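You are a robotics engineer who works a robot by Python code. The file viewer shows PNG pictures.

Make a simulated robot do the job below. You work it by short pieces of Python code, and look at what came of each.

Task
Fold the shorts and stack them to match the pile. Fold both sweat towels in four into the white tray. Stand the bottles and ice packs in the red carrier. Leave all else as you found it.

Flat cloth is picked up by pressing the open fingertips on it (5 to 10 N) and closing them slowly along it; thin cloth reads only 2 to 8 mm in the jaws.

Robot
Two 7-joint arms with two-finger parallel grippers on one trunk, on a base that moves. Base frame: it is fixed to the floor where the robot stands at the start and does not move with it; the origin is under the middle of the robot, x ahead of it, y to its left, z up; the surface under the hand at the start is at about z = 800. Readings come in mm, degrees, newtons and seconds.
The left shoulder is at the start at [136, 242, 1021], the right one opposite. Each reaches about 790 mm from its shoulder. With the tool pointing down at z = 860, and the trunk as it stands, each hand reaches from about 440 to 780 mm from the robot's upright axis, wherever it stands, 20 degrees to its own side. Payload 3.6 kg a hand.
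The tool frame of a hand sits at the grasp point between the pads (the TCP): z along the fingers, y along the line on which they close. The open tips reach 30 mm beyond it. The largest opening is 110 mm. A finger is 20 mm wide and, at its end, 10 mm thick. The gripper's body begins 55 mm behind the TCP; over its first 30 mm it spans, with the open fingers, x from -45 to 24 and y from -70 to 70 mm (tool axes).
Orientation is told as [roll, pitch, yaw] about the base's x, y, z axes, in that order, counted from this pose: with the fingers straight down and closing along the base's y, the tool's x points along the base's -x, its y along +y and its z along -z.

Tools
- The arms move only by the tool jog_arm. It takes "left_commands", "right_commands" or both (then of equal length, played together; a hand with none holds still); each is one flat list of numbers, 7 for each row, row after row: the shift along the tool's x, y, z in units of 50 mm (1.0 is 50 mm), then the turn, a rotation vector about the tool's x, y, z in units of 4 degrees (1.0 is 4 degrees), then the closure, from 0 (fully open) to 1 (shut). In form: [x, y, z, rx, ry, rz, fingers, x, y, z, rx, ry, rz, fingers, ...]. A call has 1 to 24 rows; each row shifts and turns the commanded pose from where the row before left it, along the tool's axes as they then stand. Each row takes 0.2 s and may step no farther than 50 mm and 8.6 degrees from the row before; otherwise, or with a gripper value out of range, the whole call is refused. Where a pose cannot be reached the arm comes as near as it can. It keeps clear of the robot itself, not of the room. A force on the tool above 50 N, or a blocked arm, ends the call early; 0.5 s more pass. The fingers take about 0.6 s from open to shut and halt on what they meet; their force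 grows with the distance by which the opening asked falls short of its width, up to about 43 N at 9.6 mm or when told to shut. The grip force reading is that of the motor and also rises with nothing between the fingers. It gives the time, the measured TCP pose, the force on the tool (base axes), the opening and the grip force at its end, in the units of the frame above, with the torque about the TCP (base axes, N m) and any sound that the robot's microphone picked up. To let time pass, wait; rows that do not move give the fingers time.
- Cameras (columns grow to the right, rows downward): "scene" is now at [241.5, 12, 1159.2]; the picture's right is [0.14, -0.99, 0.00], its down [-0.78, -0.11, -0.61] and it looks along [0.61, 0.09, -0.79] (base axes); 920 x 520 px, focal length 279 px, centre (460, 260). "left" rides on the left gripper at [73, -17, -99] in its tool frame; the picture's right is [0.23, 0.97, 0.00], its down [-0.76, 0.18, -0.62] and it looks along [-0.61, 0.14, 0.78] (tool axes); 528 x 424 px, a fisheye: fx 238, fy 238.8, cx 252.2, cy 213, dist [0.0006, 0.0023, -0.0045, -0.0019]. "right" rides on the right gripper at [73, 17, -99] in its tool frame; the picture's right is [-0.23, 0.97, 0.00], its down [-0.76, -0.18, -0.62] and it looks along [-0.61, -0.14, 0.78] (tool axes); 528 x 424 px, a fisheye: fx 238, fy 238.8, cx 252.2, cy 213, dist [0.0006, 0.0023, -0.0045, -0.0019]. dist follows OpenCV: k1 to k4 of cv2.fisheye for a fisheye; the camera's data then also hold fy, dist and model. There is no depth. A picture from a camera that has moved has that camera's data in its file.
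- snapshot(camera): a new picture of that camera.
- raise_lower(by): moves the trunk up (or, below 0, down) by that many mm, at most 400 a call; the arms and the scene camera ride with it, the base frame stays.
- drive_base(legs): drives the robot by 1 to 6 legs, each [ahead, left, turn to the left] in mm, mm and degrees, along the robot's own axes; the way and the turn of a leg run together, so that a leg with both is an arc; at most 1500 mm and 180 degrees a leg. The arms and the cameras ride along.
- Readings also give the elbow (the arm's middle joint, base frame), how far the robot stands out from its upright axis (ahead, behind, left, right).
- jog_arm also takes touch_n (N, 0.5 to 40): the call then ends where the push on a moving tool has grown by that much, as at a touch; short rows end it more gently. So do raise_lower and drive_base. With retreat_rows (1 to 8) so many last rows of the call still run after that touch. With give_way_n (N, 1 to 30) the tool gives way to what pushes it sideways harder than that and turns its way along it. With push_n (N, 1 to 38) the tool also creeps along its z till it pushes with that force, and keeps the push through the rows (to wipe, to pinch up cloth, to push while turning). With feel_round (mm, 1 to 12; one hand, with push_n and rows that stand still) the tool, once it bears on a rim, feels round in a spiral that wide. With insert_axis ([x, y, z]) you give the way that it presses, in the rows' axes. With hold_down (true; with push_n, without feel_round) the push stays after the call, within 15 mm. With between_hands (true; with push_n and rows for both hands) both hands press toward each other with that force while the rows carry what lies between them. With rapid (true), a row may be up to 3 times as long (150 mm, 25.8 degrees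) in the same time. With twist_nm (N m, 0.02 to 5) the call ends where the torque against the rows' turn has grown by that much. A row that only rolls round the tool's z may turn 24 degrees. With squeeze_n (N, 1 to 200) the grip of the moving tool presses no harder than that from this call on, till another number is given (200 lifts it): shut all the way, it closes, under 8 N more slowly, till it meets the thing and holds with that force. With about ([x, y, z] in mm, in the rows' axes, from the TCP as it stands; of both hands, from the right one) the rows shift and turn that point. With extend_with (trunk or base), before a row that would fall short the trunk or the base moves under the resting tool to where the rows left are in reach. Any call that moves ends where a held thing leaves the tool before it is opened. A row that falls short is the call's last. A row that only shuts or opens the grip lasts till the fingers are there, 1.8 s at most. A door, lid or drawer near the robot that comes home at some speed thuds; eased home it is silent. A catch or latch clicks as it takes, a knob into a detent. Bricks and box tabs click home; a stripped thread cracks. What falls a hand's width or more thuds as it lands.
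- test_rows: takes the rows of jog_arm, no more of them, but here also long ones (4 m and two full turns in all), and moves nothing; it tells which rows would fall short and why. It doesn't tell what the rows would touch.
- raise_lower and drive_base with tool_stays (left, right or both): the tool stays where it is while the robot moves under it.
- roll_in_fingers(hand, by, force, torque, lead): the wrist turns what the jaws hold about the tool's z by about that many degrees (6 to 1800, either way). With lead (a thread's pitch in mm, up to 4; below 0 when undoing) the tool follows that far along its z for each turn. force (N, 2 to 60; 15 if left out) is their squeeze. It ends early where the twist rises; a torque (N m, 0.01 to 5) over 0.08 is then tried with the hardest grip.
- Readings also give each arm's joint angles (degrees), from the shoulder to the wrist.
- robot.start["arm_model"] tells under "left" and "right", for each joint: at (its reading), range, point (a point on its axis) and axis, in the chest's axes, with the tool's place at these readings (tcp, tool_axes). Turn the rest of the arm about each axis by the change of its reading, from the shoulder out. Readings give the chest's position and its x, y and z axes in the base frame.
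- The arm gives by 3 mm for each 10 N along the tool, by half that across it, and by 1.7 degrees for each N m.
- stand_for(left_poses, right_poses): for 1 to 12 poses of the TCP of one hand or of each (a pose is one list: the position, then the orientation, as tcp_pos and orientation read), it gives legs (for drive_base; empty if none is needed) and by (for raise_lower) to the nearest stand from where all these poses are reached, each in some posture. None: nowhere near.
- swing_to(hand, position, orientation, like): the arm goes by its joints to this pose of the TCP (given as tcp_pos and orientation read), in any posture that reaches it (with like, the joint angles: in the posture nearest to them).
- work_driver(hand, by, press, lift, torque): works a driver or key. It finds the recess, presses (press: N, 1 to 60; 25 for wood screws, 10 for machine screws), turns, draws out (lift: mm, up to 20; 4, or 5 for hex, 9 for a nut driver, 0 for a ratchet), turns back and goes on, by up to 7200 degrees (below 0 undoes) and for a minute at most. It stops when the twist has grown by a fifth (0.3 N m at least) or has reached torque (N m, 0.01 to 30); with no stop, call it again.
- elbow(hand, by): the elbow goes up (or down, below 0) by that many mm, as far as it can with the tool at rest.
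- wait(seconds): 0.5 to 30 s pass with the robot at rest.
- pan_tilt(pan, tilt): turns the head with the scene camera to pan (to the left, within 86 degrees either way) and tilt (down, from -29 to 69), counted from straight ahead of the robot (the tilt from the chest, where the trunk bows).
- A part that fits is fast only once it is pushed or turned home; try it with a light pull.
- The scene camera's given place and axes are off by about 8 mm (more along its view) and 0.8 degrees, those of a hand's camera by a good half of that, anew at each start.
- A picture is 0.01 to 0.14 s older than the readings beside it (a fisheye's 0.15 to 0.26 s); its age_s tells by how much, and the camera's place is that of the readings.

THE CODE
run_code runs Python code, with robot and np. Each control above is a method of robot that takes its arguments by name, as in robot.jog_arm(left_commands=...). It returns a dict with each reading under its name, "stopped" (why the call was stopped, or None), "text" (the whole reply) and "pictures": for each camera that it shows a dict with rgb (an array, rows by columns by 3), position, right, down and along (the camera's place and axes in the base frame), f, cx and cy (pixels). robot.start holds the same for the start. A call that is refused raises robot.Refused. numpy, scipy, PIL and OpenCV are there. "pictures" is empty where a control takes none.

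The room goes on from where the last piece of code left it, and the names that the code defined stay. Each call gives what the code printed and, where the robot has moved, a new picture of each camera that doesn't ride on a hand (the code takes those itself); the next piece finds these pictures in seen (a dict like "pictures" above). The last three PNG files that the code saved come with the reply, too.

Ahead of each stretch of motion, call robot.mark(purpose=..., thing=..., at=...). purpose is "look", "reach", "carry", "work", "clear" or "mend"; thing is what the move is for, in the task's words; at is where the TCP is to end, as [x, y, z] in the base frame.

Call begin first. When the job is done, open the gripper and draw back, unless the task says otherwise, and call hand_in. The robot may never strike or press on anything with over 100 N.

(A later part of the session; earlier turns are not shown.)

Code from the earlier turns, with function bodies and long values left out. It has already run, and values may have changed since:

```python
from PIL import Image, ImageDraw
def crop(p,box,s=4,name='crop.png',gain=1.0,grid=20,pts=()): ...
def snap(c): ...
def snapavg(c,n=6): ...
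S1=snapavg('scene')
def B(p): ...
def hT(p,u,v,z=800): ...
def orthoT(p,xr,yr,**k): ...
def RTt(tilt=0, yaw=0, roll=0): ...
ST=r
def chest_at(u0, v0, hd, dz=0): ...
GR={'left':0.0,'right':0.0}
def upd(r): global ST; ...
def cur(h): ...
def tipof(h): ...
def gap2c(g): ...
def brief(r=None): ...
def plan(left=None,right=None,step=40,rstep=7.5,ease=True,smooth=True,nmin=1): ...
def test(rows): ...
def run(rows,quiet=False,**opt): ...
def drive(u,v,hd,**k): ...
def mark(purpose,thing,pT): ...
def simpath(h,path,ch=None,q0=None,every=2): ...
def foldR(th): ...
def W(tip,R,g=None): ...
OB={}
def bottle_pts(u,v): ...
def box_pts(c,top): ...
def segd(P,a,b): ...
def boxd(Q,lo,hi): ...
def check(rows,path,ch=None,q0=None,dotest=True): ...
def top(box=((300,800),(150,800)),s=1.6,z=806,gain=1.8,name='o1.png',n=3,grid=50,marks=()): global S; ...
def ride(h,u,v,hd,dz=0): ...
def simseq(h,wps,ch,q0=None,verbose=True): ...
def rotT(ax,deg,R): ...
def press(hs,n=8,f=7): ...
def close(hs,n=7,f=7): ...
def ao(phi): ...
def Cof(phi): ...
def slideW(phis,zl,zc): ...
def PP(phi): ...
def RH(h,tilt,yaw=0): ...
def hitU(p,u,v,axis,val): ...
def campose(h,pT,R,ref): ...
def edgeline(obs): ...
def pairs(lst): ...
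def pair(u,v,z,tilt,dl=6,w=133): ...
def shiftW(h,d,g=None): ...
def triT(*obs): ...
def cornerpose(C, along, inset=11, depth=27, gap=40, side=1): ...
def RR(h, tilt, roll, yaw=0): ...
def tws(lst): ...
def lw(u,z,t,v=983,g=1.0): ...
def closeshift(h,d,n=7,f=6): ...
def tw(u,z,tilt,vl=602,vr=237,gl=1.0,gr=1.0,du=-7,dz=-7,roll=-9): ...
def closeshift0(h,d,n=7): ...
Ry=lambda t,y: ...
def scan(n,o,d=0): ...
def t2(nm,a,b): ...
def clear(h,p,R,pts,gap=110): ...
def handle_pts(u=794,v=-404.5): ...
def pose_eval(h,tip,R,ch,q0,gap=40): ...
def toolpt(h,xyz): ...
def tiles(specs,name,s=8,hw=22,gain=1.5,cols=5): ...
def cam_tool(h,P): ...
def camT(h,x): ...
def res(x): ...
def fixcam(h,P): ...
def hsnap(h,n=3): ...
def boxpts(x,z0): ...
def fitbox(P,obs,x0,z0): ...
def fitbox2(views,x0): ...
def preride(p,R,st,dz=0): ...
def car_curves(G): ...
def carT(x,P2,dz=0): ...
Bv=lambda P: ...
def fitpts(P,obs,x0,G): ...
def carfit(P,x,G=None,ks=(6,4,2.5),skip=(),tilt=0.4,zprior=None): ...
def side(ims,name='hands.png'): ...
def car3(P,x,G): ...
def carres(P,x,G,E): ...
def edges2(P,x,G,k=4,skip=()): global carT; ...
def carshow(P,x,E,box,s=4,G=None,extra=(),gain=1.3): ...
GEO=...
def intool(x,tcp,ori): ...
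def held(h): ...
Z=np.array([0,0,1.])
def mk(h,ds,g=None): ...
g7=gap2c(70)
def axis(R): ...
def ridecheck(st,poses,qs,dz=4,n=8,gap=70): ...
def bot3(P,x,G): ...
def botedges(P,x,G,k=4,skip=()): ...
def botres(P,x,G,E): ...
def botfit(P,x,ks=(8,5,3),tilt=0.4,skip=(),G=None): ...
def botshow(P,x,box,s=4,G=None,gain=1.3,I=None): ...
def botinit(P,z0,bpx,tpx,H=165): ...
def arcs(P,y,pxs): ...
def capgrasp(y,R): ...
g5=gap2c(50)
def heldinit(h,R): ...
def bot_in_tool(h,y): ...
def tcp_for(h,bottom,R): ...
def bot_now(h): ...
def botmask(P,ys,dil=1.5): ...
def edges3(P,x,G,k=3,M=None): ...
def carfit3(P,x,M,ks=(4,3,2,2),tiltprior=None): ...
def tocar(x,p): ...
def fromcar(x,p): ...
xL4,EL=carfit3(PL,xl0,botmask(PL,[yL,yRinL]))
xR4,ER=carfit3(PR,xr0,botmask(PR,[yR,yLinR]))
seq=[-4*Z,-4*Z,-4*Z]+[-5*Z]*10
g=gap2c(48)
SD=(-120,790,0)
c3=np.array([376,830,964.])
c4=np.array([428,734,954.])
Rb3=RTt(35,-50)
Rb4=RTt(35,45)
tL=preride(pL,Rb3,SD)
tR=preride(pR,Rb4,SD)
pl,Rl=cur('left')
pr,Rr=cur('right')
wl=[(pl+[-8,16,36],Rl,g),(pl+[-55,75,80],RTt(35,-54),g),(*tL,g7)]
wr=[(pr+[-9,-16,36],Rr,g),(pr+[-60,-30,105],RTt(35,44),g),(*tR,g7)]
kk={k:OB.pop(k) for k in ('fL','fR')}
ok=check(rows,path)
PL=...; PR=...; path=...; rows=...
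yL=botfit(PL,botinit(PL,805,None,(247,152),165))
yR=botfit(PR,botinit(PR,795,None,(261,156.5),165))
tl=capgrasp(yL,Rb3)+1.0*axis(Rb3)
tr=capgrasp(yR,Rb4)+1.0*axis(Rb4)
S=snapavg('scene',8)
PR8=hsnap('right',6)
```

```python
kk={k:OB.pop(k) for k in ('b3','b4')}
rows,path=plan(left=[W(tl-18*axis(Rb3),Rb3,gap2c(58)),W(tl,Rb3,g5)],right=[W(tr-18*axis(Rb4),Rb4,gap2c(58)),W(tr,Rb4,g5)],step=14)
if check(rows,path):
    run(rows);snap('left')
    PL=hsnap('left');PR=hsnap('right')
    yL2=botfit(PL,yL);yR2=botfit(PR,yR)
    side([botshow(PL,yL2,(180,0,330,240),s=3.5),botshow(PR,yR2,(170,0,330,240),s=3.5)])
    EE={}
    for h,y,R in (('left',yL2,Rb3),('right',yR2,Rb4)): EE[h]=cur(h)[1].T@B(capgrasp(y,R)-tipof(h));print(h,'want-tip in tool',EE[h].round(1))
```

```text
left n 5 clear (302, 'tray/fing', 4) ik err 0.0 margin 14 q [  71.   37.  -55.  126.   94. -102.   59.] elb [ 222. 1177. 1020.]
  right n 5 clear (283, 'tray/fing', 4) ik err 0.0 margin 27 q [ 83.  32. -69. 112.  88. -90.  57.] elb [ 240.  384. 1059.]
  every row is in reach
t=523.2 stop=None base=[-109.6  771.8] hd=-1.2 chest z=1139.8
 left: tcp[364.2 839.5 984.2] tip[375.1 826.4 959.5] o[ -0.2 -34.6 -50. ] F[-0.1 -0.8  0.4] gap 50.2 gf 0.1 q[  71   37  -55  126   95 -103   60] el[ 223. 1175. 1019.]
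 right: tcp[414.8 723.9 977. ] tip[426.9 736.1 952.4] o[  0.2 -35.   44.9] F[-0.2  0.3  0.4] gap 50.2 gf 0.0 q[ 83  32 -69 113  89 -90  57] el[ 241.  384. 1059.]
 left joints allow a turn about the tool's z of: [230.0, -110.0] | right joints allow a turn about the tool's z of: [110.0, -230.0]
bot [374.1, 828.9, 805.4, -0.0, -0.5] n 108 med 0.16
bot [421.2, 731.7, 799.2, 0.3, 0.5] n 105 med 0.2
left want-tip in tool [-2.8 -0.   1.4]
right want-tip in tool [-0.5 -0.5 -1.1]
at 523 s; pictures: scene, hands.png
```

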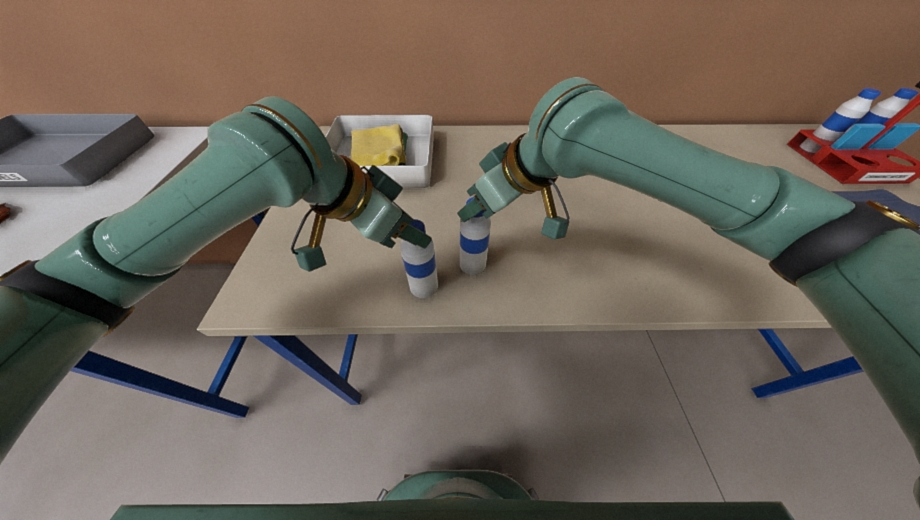

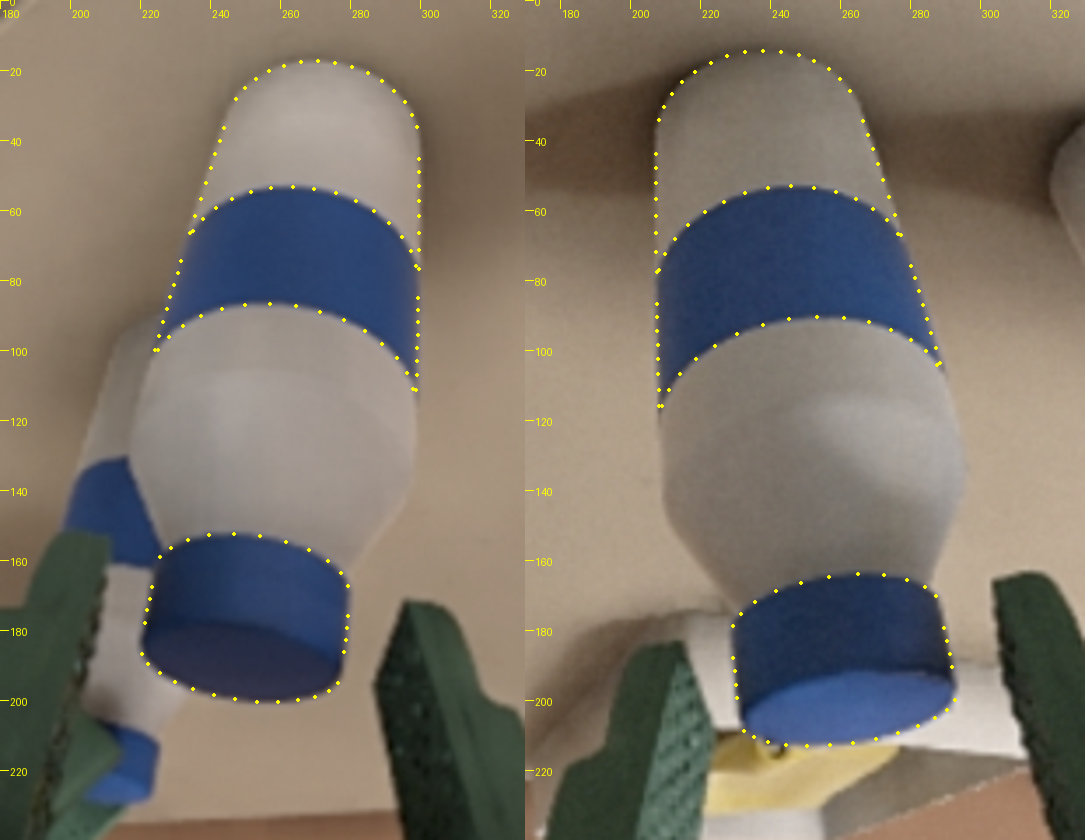

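```python
el=(EE['left']+[0,0,0.7])/50;er=(EE['right']+[0,0,0.9])/50
r=upd(robot.jog_arm(left_commands=[*map(float,el),0,0,0,gap2c(45),0,0,0,0,0,0,1.0],right_commands=[*map(float,er),0,0,0,gap2c(45),0,0,0,0,0,0,1.0],squeeze_n=32));GR['left']=GR['right']=1.0;brief(r)
SC=(150,-158,-8);chC=chest_at(*SC,4)
RnL=RTt(35,-56);RnR=RTt(35,52)
aL=W((705,-320,1045),RnL)[0];aR=W((700,-470,1038),RnR)[0]
tL=preride(aL,RnL,SC);tR=preride(aR,RnR,SC);print(tL[0],tR[0])
pl,Rl=cur('left');pr,Rr=cur('right')
rows,path=plan(left=[(pl+45*Z,Rl,1.0),(*tL,1.0)],right=[(pr+45*Z,Rr,1.0),(*tR,1.0)],step=28)
print(check(rows,path));q1=simpath('left',path,every=4);q2=simpath('right',path,every=4)
ridecheck(SC,{'left':tL,'right':tR},{'left':q1,'right':q2},n=30,gap=35)
pose_eval('left',(732,-365,966),RnL,chC,q1,48);pose_eval('right',(729,-455,954),RnR,chC,q2,48)
print('min TCP distance',np.linalg.norm(path['left'][0]-path['right'][0],axis=1).min())
```

```text
t=524.5 stop=None base=[-109.7  771.8] hd=-1.2 chest z=1139.8
 left: tcp[366.3 836.9 983.9] tip[377.3 823.8 959.2] o[  0.1 -34.7 -50.2] F[-0.6 -0.9  0.5] gap 35.0 gf 26.2 q[  71   36  -55  126   94 -103   59] el[ 225. 1172. 1018.]
 right: tcp[415.6 723.9 977.7] tip[427.8 736.2 953.2] o[ -0.1 -35.2  45.1] F[-1.   0.5  2.6] gap 35.0 gf 26.4 q[ 83  32 -69 113  88 -90  57] el[ 241.  384. 1060.]
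 left joints allow a turn about the tool's z of: [230.0, -110.0] | right joints allow a turn about the tool's z of: [110.0, -230.0]
[ 449.4  689.7 1069.6] [ 464.5  512.4 1062.6]
  left n 11 clear (323, 'tray/fing', 0) ik err 0.0 margin 19 q [  90.    6.  -59.   89.   95. -105.   58.] elb [ 293. 1015. 1093.]
  right n 11 clear (295, 'tray/fing', 0) ik err 0.0 margin 32 q [  86.   52.  -52.   93.  126. -100.    9.] elb [ 177.  293. 1098.]
  every row is in reach
True
   left 0 [ 366.  837. 1000.] [  74.   36.  -55.  125.   97. -105.   61.] e 0.0 elb [ 231. 1172. 1030.]
   left 4 [ 377.  818. 1052.] [  84.   32.  -56.  120.  105. -108.   65.] e 0.0 elb [ 256. 1150. 1069.]
   left 8 [ 424.  735. 1068.] [  89.   15.  -59.  101.   99. -108.   62.] e 0.0 elb [ 288. 1063. 1086.]
   left 10 [ 449.  690. 1070.] [  90.    6.  -59.   89.   95. -105.   58.] e 0.0 elb [ 293. 1015. 1093.]
   right 0 [416. 724. 994.] [ 85.  31. -69. 112.  91. -91.  58.] e 0.0 elb [ 244.  384. 1070.]
   right 4 [ 422.  697. 1045.] [ 90.  35. -64. 110. 103. -94.  49.] e 0.0 elb [ 240.  367. 1097.]
   right 8 [ 449.  578. 1061.] [ 87.  48. -56. 102. 119. -96.  22.] e 0.0 elb [ 194.  309. 1097.]
   right 10 [ 464.  512. 1063.] [  86.   52.  -52.   93.  126. -100.    9.] e 0.0 elb [ 177.  293. 1098.]
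 ride left (95, 'handle/fing', np.float64(1.0))
 ride right (46, 'handle/fing', np.float64(0.93))
   left [ 732 -365  966] [ 84.   0. -63.  77.  81. -93.  47.] err 0.0 m 23 (44, 'handle/fing') elb [ 569.   -1. 1056.] reach 506
   right [ 729 -455  954] [ 76.  47. -53.  90. 114. -90.   2.] err 0.0 m 50 (45, 'iR/fing') elb [ 391. -654. 1056.] reach 466
min TCP distance 123.3720205327088
at 525 s; pictures: scene
```

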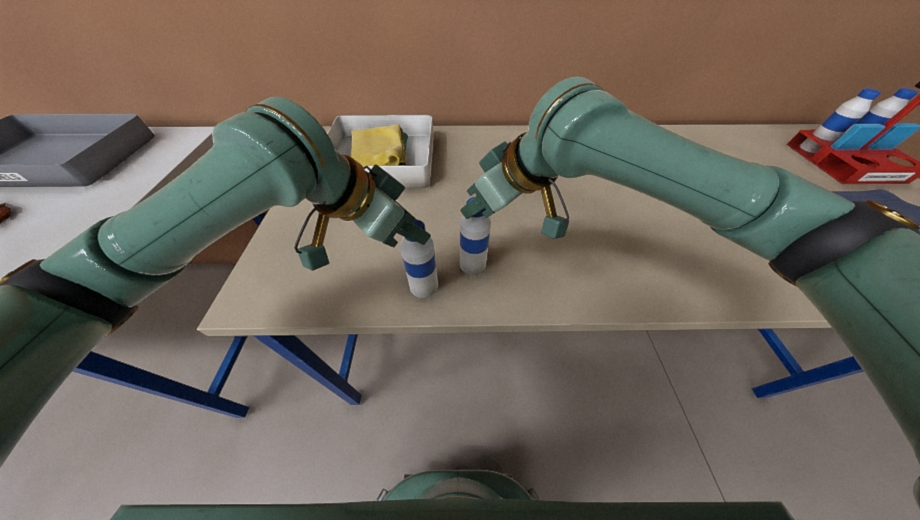

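```python
mark('carry','bottles',W((732,-365,966),RnL)[0]);r=run(rows)
if not r['stopped'] and min(ST['left_finger_gap'],ST['right_finger_gap'])>32:
    r=drive(*SC);snap('left')
    PL=hsnap('left');PR=hsnap('right');S=snapavg('scene',3)
    yL=botfit(PL,heldinit('left',RnL),tilt=1.5);yR=botfit(PR,heldinit('right',RnR),tilt=1.5)
    BT={'left':bot_in_tool('left',yL),'right':bot_in_tool('right',yR)};print(BT)
    side([botshow(PL,yL,(110,0,420,240),s=3,I=carshow(PL,xL4,None,(110,0,420,240),s=3)),botshow(PR,yR,(110,0,420,240),s=3,I=carshow(PR,xR4,None,(110,0,420,240),s=3))])
```

```text
t=527.3 stop=None base=[-109.6  771.8] hd=-1.2 chest z=1140.0
 left: tcp[ 450.   689.9 1069.4] tip[ 461.2  677.  1044.8] o[  0.2 -34.9 -49.2] F[-0.2 -0.7 -3.2] gap 35.0 gf 26.4 q[  91    6  -60   89   95 -105   58] el[ 293. 1016. 1095.]
 right: tcp[ 464.5  511.4 1062.5] tip[ 473.3  526.  1037.9] o[  0.1 -34.8  58.7] F[-0.5  0.1 -3. ] gap 35.0 gf 26.4 q[ 87  53 -54  93 126 -99   9] el[ 176.  291. 1102.]
 left joints allow a turn about the tool's z of: [230.0, -110.0] | right joints allow a turn about the tool's z of: [170.0, -210.0]
t=532.7 stop=None base=[ 152.3 -130.5] hd=-7.9 chest z=1140.0
 left: tcp[ 700.1 -281.3 1069.6] tip[ 709.8 -295.4 1045. ] o[  0.2 -34.8 -56.1] F[-0.4 -0.9 -3.3] gap 35.0 gf 25.6 q[  91    6  -60   89   95 -105   58] el[ 584.   62. 1095.]
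 right: tcp[ 693.8 -459.7 1062.5] tip[ 704.3 -446.2 1037.9] o[  0.2 -34.8  51.8] F[-0.3 -0.3 -2.9] gap 35.0 gf 26.2 q[ 87  53 -54  93 126 -99   9] el[ 381. -644. 1102.]
bot [705.4, -288.1, 894.4, -0.4, -0.5] n 96 med 0.26
bot [696.3, -452.3, 884.5, 0.2, 1.0] n 97 med 0.26
{'left': (array([ 93. ,   0. , 148.8]), array([-0.6, -0. , -0.8])), 'right': (array([ 95.5,   2.1, 150.4]), array([-0.6, -0. , -0.8]))}
at 533 s; pictures: scene, hands.png
```

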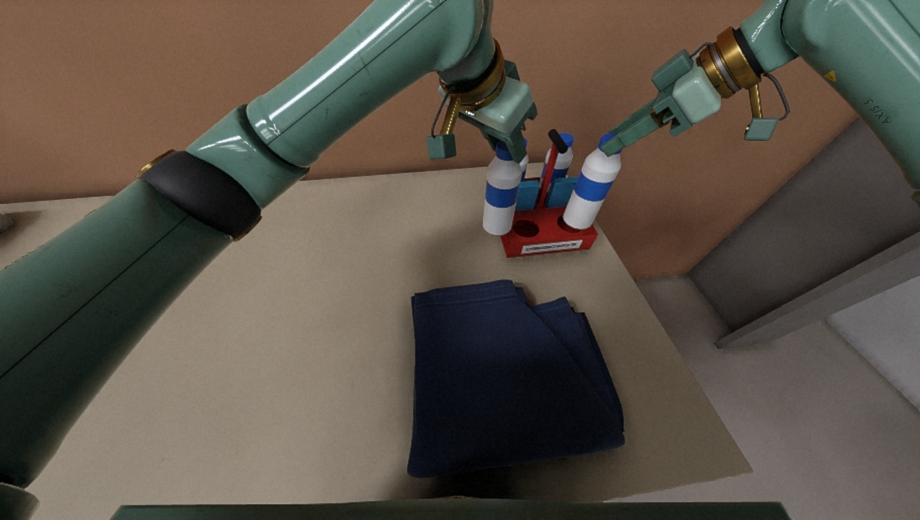

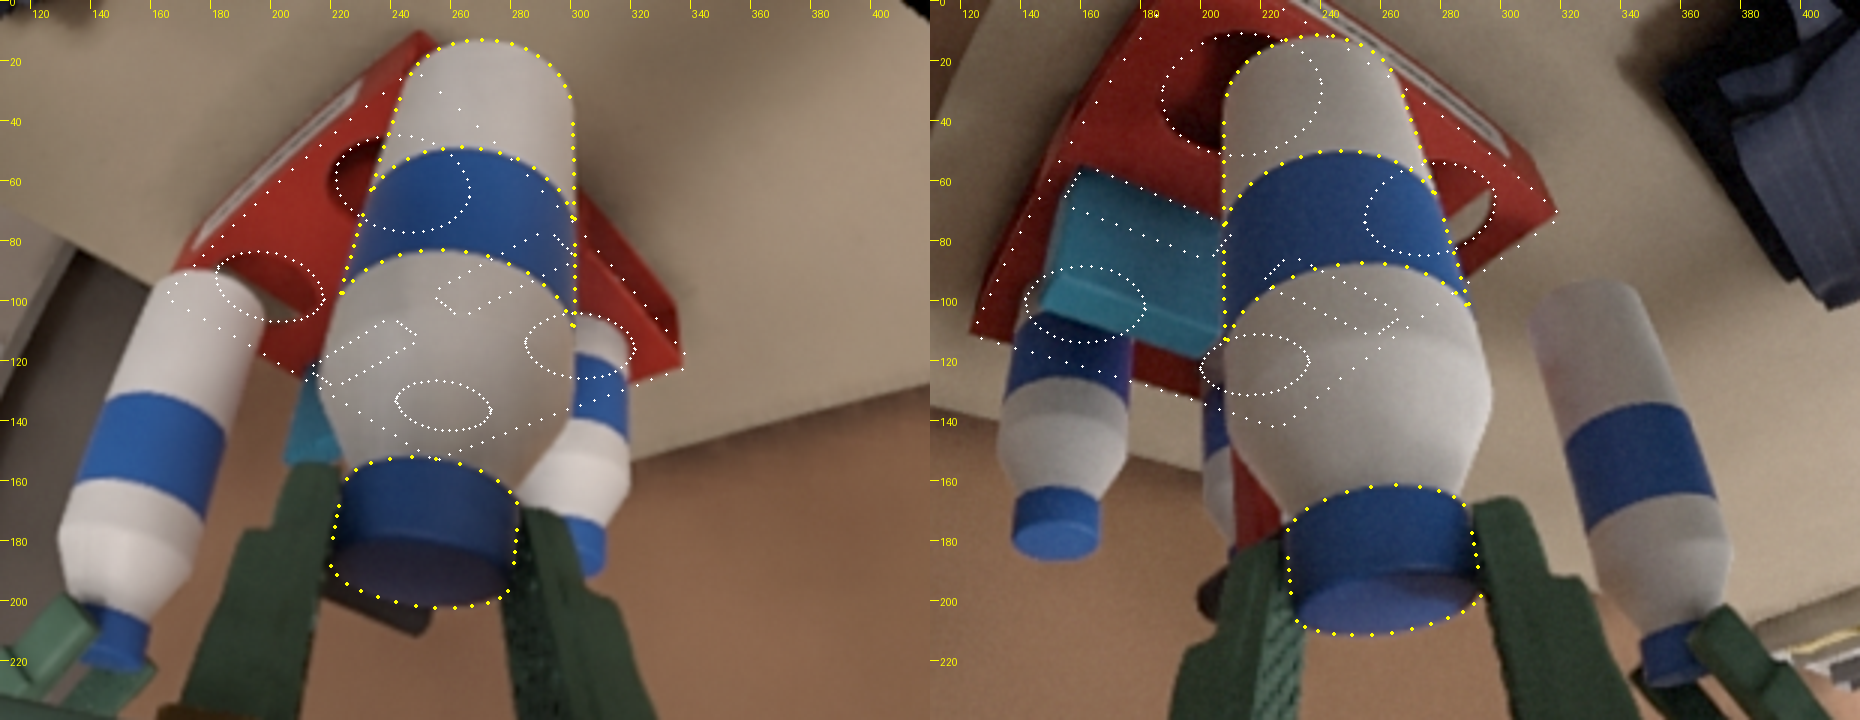

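```python
hl=fromcar(xL4,(-GEO[2],GEO[3],0))+[0,-1.5,0];hr_=fromcar(xR4,(-GEO[2],-GEO[3],0));print(hl,hr_)
wl=[(tcp_for('left',hl+[-6,22,24],RnL),RnL,1.0),(tcp_for('left',hl+12*Z,RnL),RnL,1.0)]
wr=[(tcp_for('right',hr_+[-10,2,24],RnR),RnR,1.0),(tcp_for('right',hr_+12*Z,RnR),RnR,1.0)]
rows,path=plan(left=wl,right=wr,step=16,rstep=5)
if check(rows,path):
    run(rows);snap('left')
    PL=hsnap('left');PR=hsnap('right');S=snapavg('scene',4)
    yL=botfit(PL,bot_now('left'),tilt=1.5,ks=(4,2.5));yR=botfit(PR,bot_now('right'),tilt=1.5,ks=(4,2.5))
    xl0=xL4.copy();xr0=xR4.copy()
    yRinL=botfit(PL,np.r_[fromcar(xl0,tocar(xr0,yR[:3])),0,0],ks=(5,3,2),skip=('c1','c2','cs'));yLinR=botfit(PR,np.r_[fromcar(xr0,tocar(xl0,yL[:3])),0,0],ks=(5,3,2),skip=('c1','c2','cs'))
    far=lambda x:[np.r_[fromcar(x,(GEO[2],j*GEO[3],-44)),0,0] for j in (-1,1)]
    xL5,EL=carfit3(PL,xl0,botmask(PL,[yL,yRinL]+far(xl0)));xR5,ER=carfit3(PR,xr0,botmask(PR,[yR,yLinR]+far(xr0)))
    print('cam L: L',(tocar(xL5,yL[:3])-[-GEO[2],GEO[3],0]).round(1),'R',(tocar(xL5,yRinL[:3])-[-GEO[2],-GEO[3],0]).round(1))
    print('cam R: L',(tocar(xR5,yLinR[:3])-[-GEO[2],GEO[3],0]).round(1),'R',(tocar(xR5,yR[:3])-[-GEO[2],-GEO[3],0]).round(1))
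    bx=(160,0,410,130);bx2=(100,0,350,130)
    a=botshow(PL,yRinL,bx,s=7,I=carshow(PL,xL5,EL,bx,s=7,gain=1.7));b=botshow(PR,yLinR,bx2,s=7,I=carshow(PR,xR5,ER,bx2,s=7,gain=1.7));a.save('a.png');b.save('b.png')
```

```text
[ 728.3 -361.8  856.2] [ 723.  -459.4  846.3]
  left n 7 clear (34, 'handle/fing', 6) ik err 0.0 margin 16 q [ 91.  -7. -61.  68.  85. -96.  47.] elb [ 568.  -10. 1096.]
  right n 7 clear (33, 'handle/fing', 6) ik err 0.0 margin 38 q [ 84.  49. -54.  86. 123. -97.   3.] elb [ 394. -633. 1088.]
  every row is in reach
t=534.5 stop=None base=[ 152.3 -130.3] hd=-7.9 chest z=1139.9
 left: tcp[ 723.4 -353.7 1043.4] tip[ 733.  -367.9 1018.8] o[  0.2 -34.9 -56.1] F[-0.4 -0.8 -3.1] gap 35.0 gf 26.2 q[ 91  -7 -61  68  85 -96  47] el[ 567.  -10. 1096.]
 right: tcp[ 719.6 -465.9 1036.2] tip[ 730.3 -452.4 1011.6] o[ -0.2 -35.   52. ] F[-0.6  0.2 -3. ] gap 35.0 gf 26.6 q[ 84  49 -54  87 122 -97   3] el[ 393. -633. 1089.]
 left joints allow a turn about the tool's z of: [220.0, -120.0] | right joints allow a turn about the tool's z of: [180.0, -200.0]
bot [728.5, -360.3, 868.2, -0.2, -0.4] n 95 med 0.22
bot [723.2, -459.0, 858.8, 0.2, 0.5] n 96 med 0.26
bot [725.5, -458.5, 869.7, -0.1, -0.6] n 65 med 0.16
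bot [725.2, -360.7, 857.0, 0.4, 1.2] n 66 med 0.14
car [793.1, -411.5, 856.3, -0.5, -0.1, -0.4] n 48 med 0.24
car [789.4, -411.0, 843.9, -0.6, 0.0, 0.9] n 53 med 0.36
cam L: L [ 0.7  1.1 12.5] R [-1.5  2.  13.8]
cam R: L [ 0.8  0.  12.1] R [-0.2  1.  13.9]
at 534 s; pictures: scene, a.png, b.png
```

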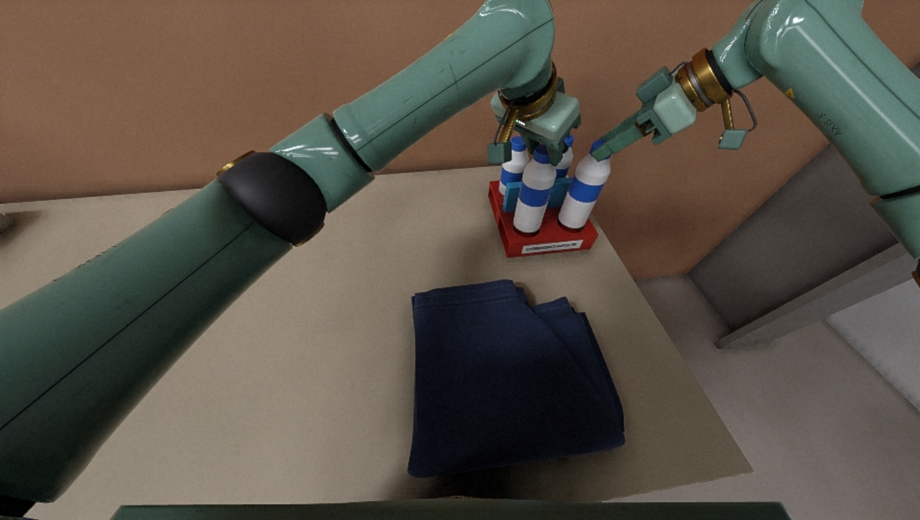

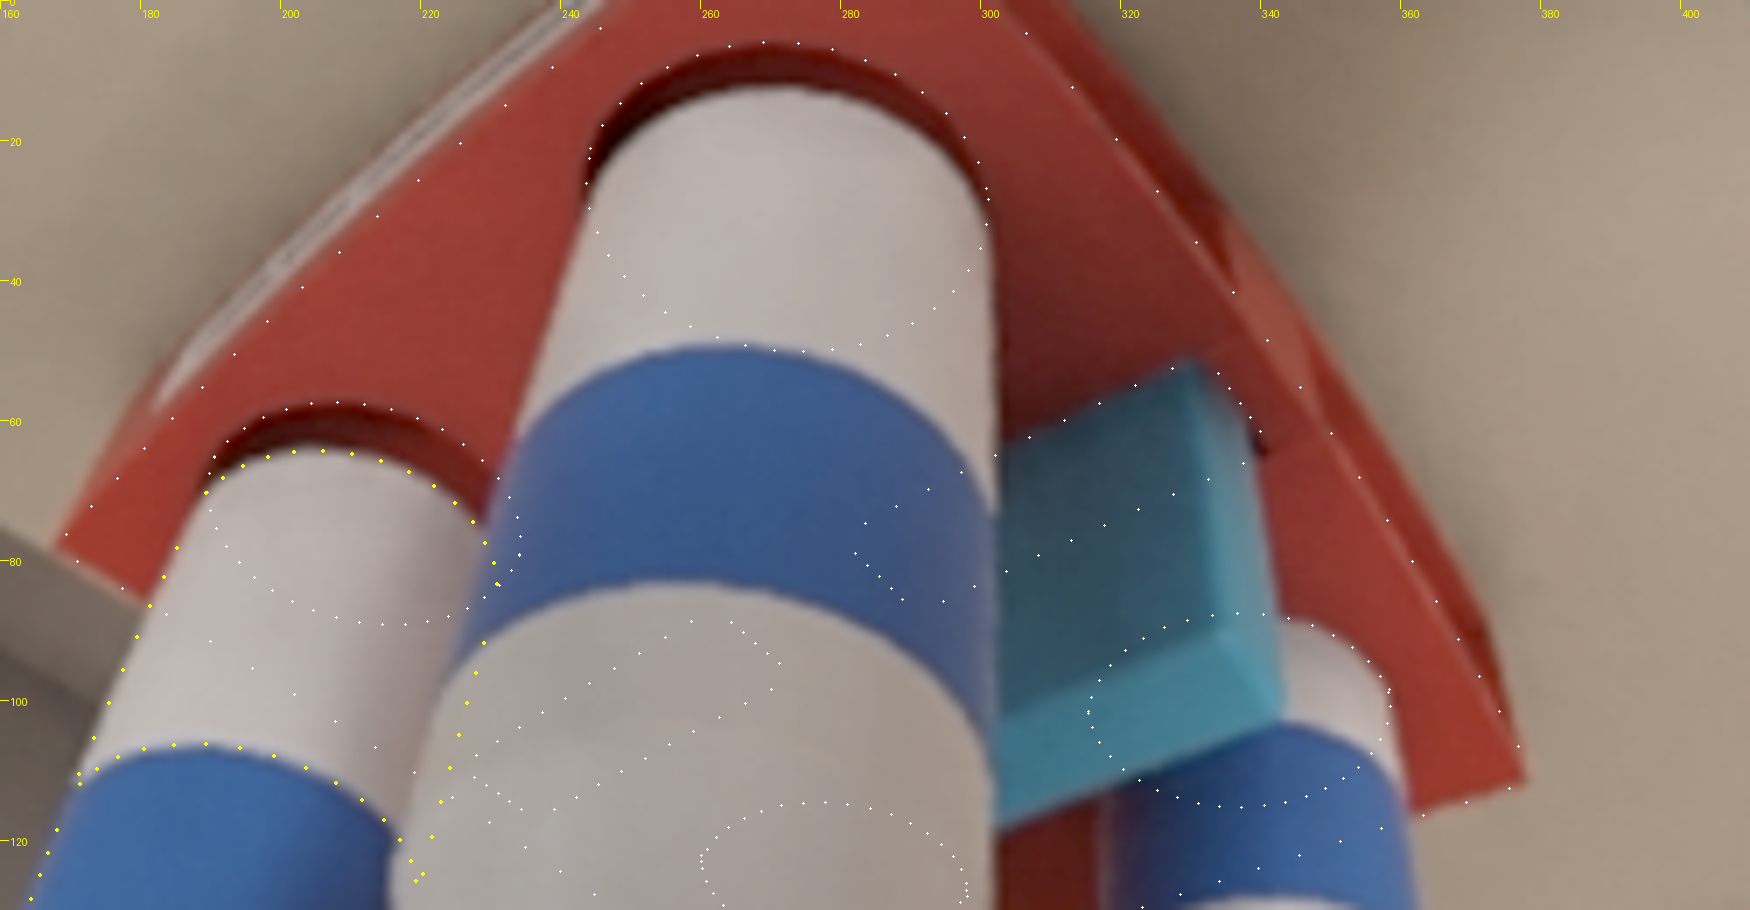

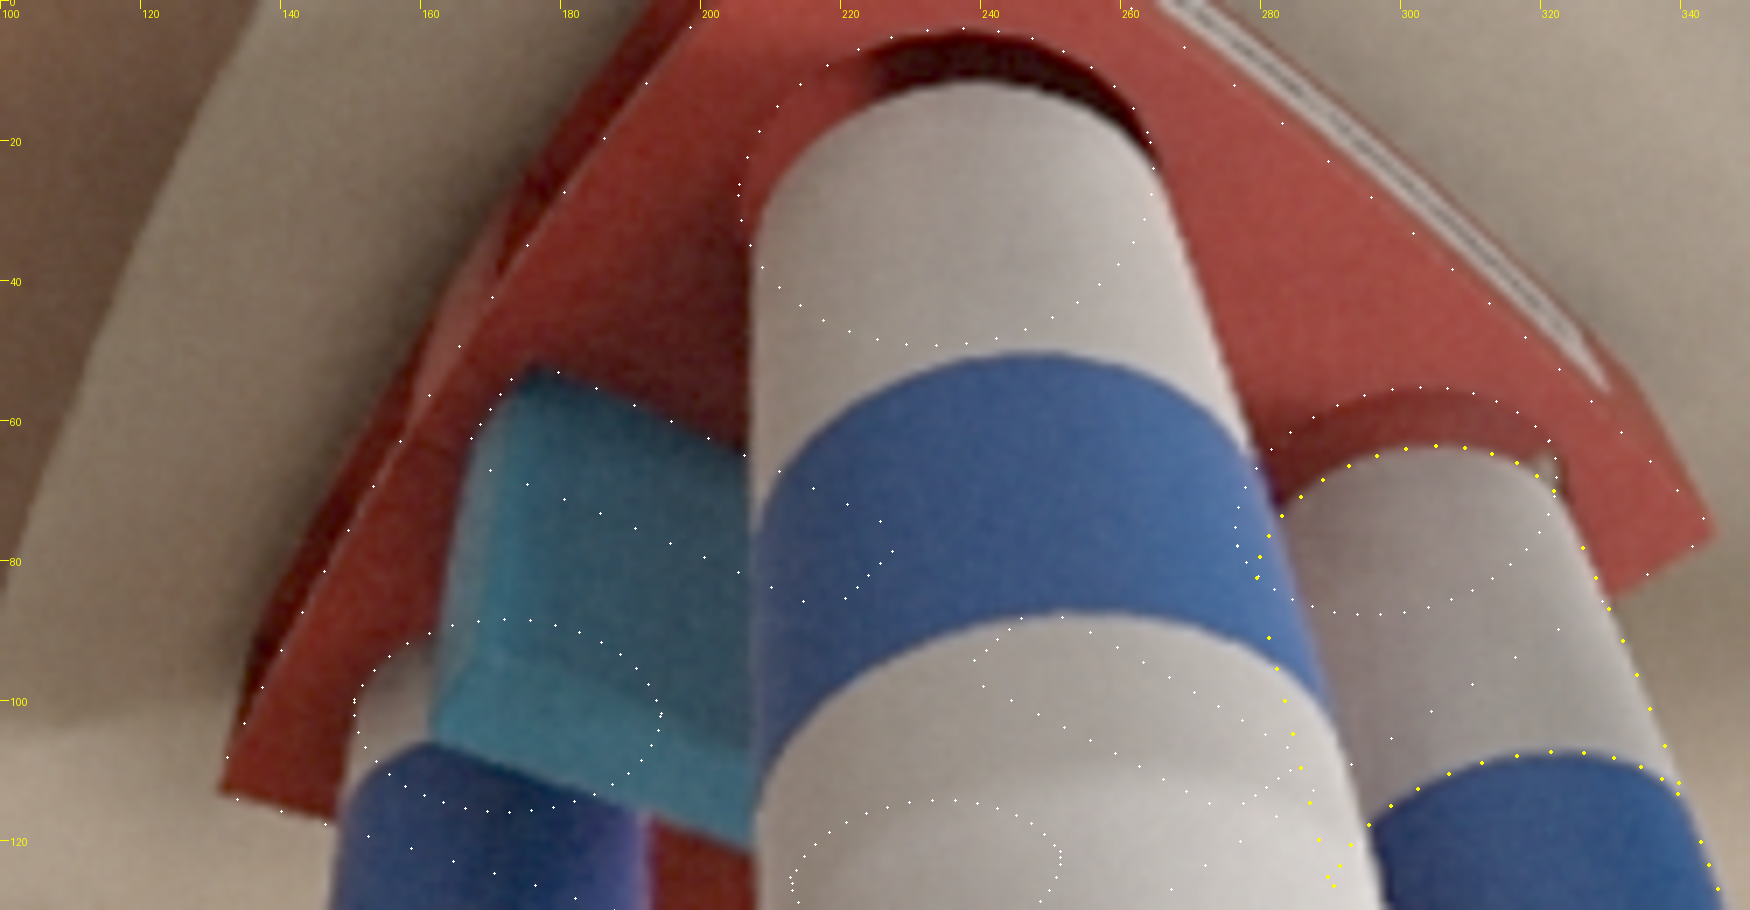

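```python
dl=np.array([-0.8,-0.6,-3]);dr=np.array([0.6,-1.4,-4.5])
rows={'left':mk('left',[dl]+seq),'right':mk('right',[dr]+seq)}
z0=(tipof('left')[2],tipof('right')[2])
tx=test(rows);print(tx)
if 'short' not in tx:
    r=run(rows,touch_n=6)
    print('down',z0[0]-tipof('left')[2],z0[1]-tipof('right')[2])
    snap('left');PL=hsnap('left');PR=hsnap('right')
    side([crop(PL,(150,0,400,220),s=3.6,name=None,gain=1.4),crop(PR,(110,0,360,220),s=3.6,name=None,gain=1.4)])
```

```text
every row is in reach
t=537.8 stop=stopped in row 14 (left hand): the force on the tool changed by as much as was asked; the commanded pose now lies on the row's line, as far along as the tool got base=[ 152.3 -130.3] hd=-7.9 chest z=1139.8
 left: tcp[ 721.8 -354.1  990. ] tip[ 731.5 -368.3  965.5] o[  0.4 -35.1 -56.3] F[-0.3 -0.5 -2.4] gap 35.0 gf 26.4 q[ 85  -6 -64  70  79 -91  45] el[ 563.   -3. 1063.]
 right: tcp[ 719.9 -468.   980.8] tip[ 730.6 -454.5  956.2] o[ -0.2 -35.   52.1] F[-0.5 -0.2 -2.2] gap 35.0 gf 26.0 q[ 77  50 -53  88 117 -91  -2] el[ 383. -633. 1062.]
 left joints allow a turn about the tool's z of: [210.0, -140.0] | right joints allow a turn about the tool's z of: [180.0, -180.0] | stopped in row 14 (left hand): the force on the tool changed by as much as was asked; the commanded pose now lies on the row's line, as far along as the tool got
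down 53.33948701396946 55.40000000000009
at 538 s; pictures: scene, hands.png
```

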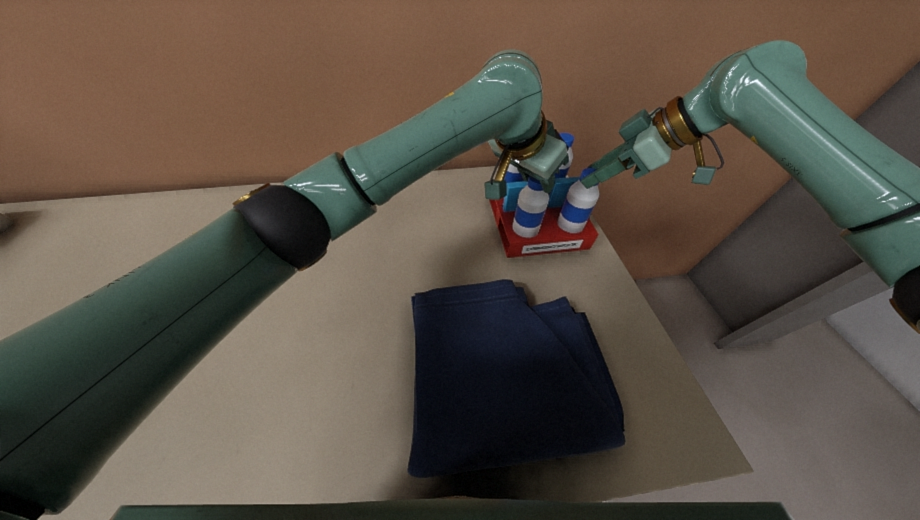

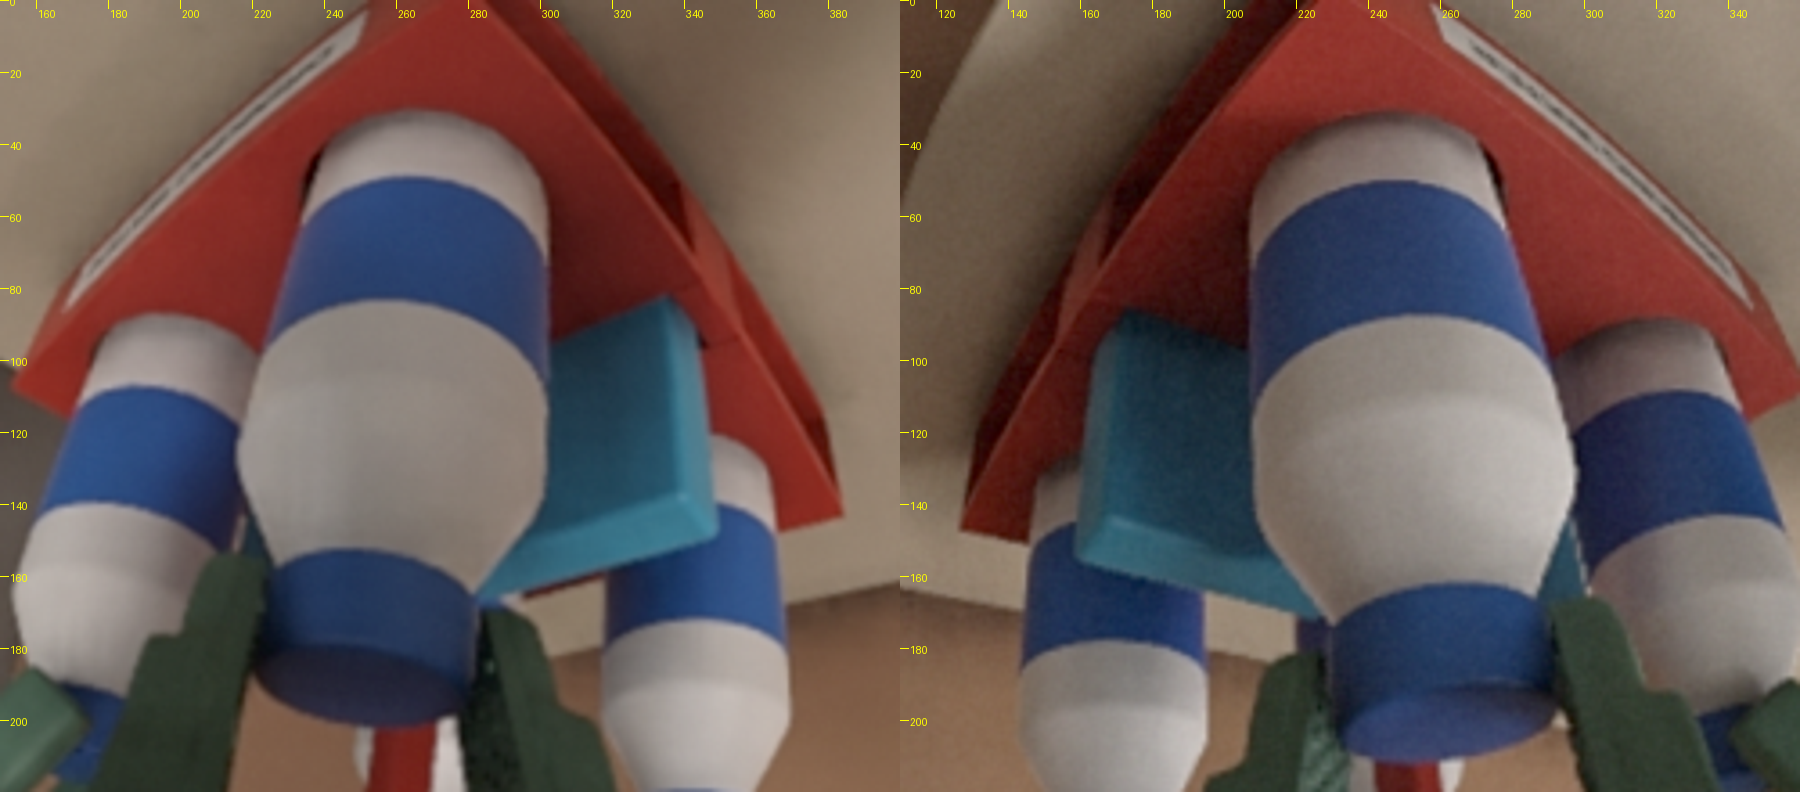

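```python
g=gap2c(50)
mark('clear','bottles',W((600,-130,1070),RnL)[0])
run({'left':mk('left',[-0.5*Z],g),'right':mk('right',[-0.5*Z],g)},quiet=True)
pl,Rl=cur('left');pr,Rr=cur('right')
wl=[(pl-42*axis(Rl),Rl,g),W((660,-240,1050),RnL,0.2),W((610,-130,1070),RnL,0.0)]
wr=[(pr-42*axis(Rr),Rr,g),W((655,-540,1045),RnR,0.2),W((600,-590,1070),RnR,0.0)]
rows,path=plan(left=wl,right=wr,step=36)
if check(rows,path):
    run(rows);snap('left')
    S=snapavg('scene',6);PL=hsnap('left');PR=hsnap('right')
    crop(S,(380,100,680,500),s=3,name='a.png',gain=1.6,grid=50)
    side([crop(PL,(60,0,460,260),s=2.4,name=None,gain=1.4),crop(PR,(60,0,460,260),s=2.4,name=None,gain=1.4)])
```

```text
left n 10 clear (43, 'handle/fing', 0) ik err 0.0 margin 15 q [  93.   38.  -56.  129.  115. -109.   74.] elb [ 557.  231. 1117.]
  right n 10 clear (48, 'handle/fing', 0) ik err 0.0 margin 18 q [  83.   77.  -47.   94.  146. -108.   -5.] elb [ 260. -693. 1127.]
  every row is in reach
t=541.1 stop=None base=[ 152.3 -130.3] hd=-7.9 chest z=1140.8
 left: tcp[ 600.6 -116.1 1094.7] tip[ 610.  -130.6 1070.2] o[ -0.6 -35.1 -55.9] F[-0.1 -0.8  0. ] gap 107.3 gf 0.1 q[  92   38  -54  129  116 -110   74] el[ 557.  229. 1110.]
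 right: tcp[ 589.3 -604.2 1094.3] tip[ 600.  -590.6 1069.8] o[ -0.1 -35.2  52. ] F[-0.6 -0.2  0.5] gap 110.0 gf 0.0 q[  83   77  -47   94  146 -108   -5] el[ 258. -693. 1127.]
 left joints allow a turn about the tool's z of: [270.0, -110.0] | right joints allow a turn about the tool's z of: [180.0, -210.0]
at 541 s; pictures: scene, a.png, hands.png
```

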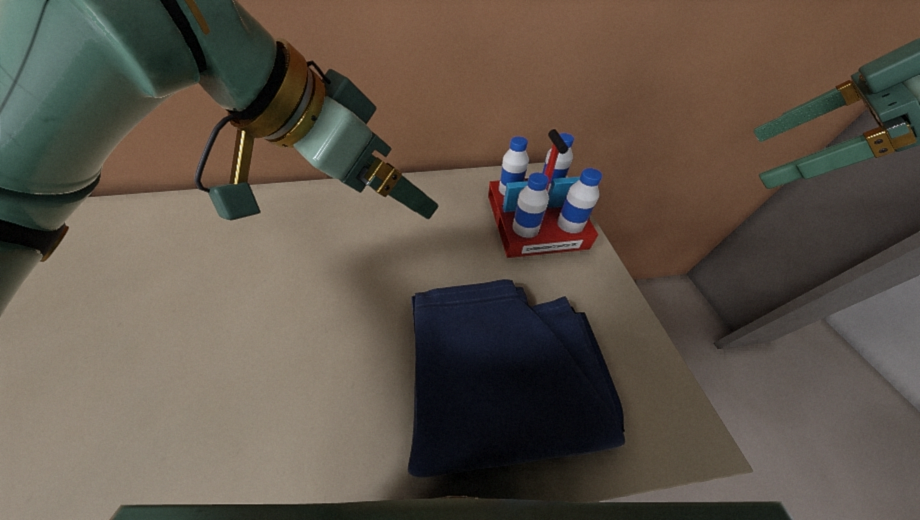

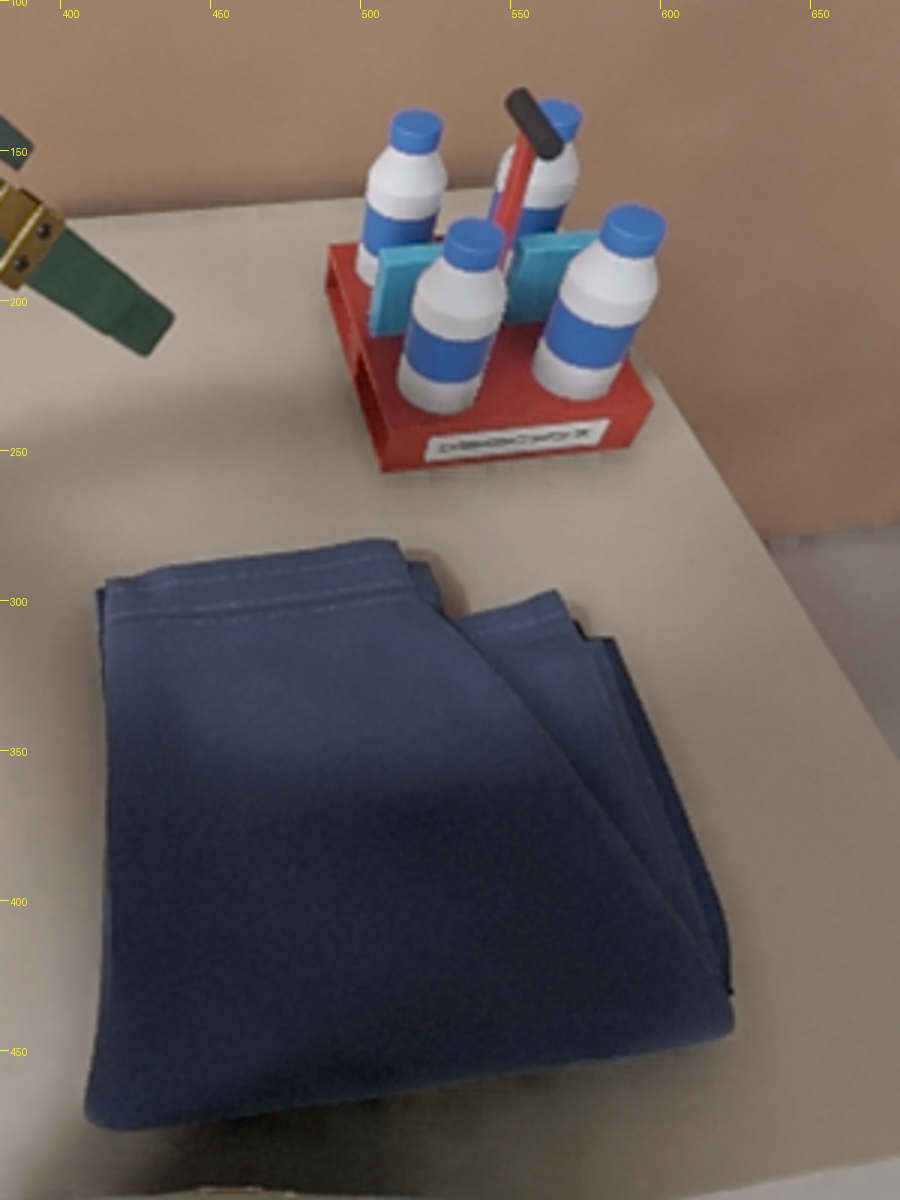

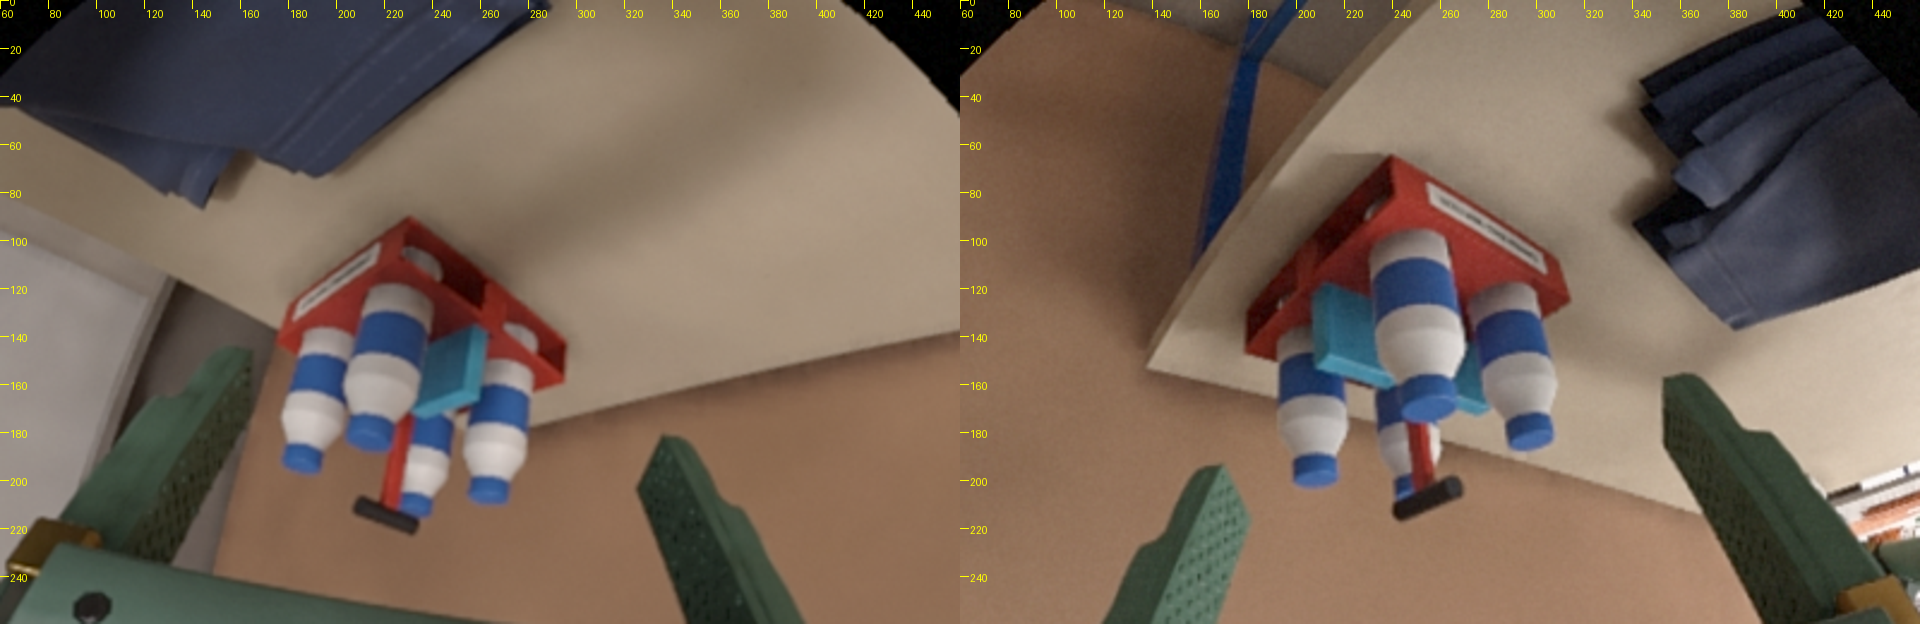

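```python
orthoT(S1,(290,950),(-560,-30),s=1.4,z=825,gain=1.8,name='o1.png',grid=50);a=Image.open('o1.png').copy()
orthoT(S,(290,950),(-560,-30),s=1.4,z=835,gain=1.8,name='o1.png',grid=50);b=Image.open('o1.png').copy()
side([a,b],'o1.png')
print('carrier near bottom corners: start',hT(S1,446,260.5,800).round(),hT(S1,504.5,237,800).round(),' now',hT(S,507,257.3,800).round(),hT(S,590,249,800).round())
```

```text
carrier near bottom corners: start [ 699. -315.  800.] [ 698. -507.  800.]  now [ 697. -312.  800.] [ 694. -502.  800.]
at 541 s; pictures: o1.png
```

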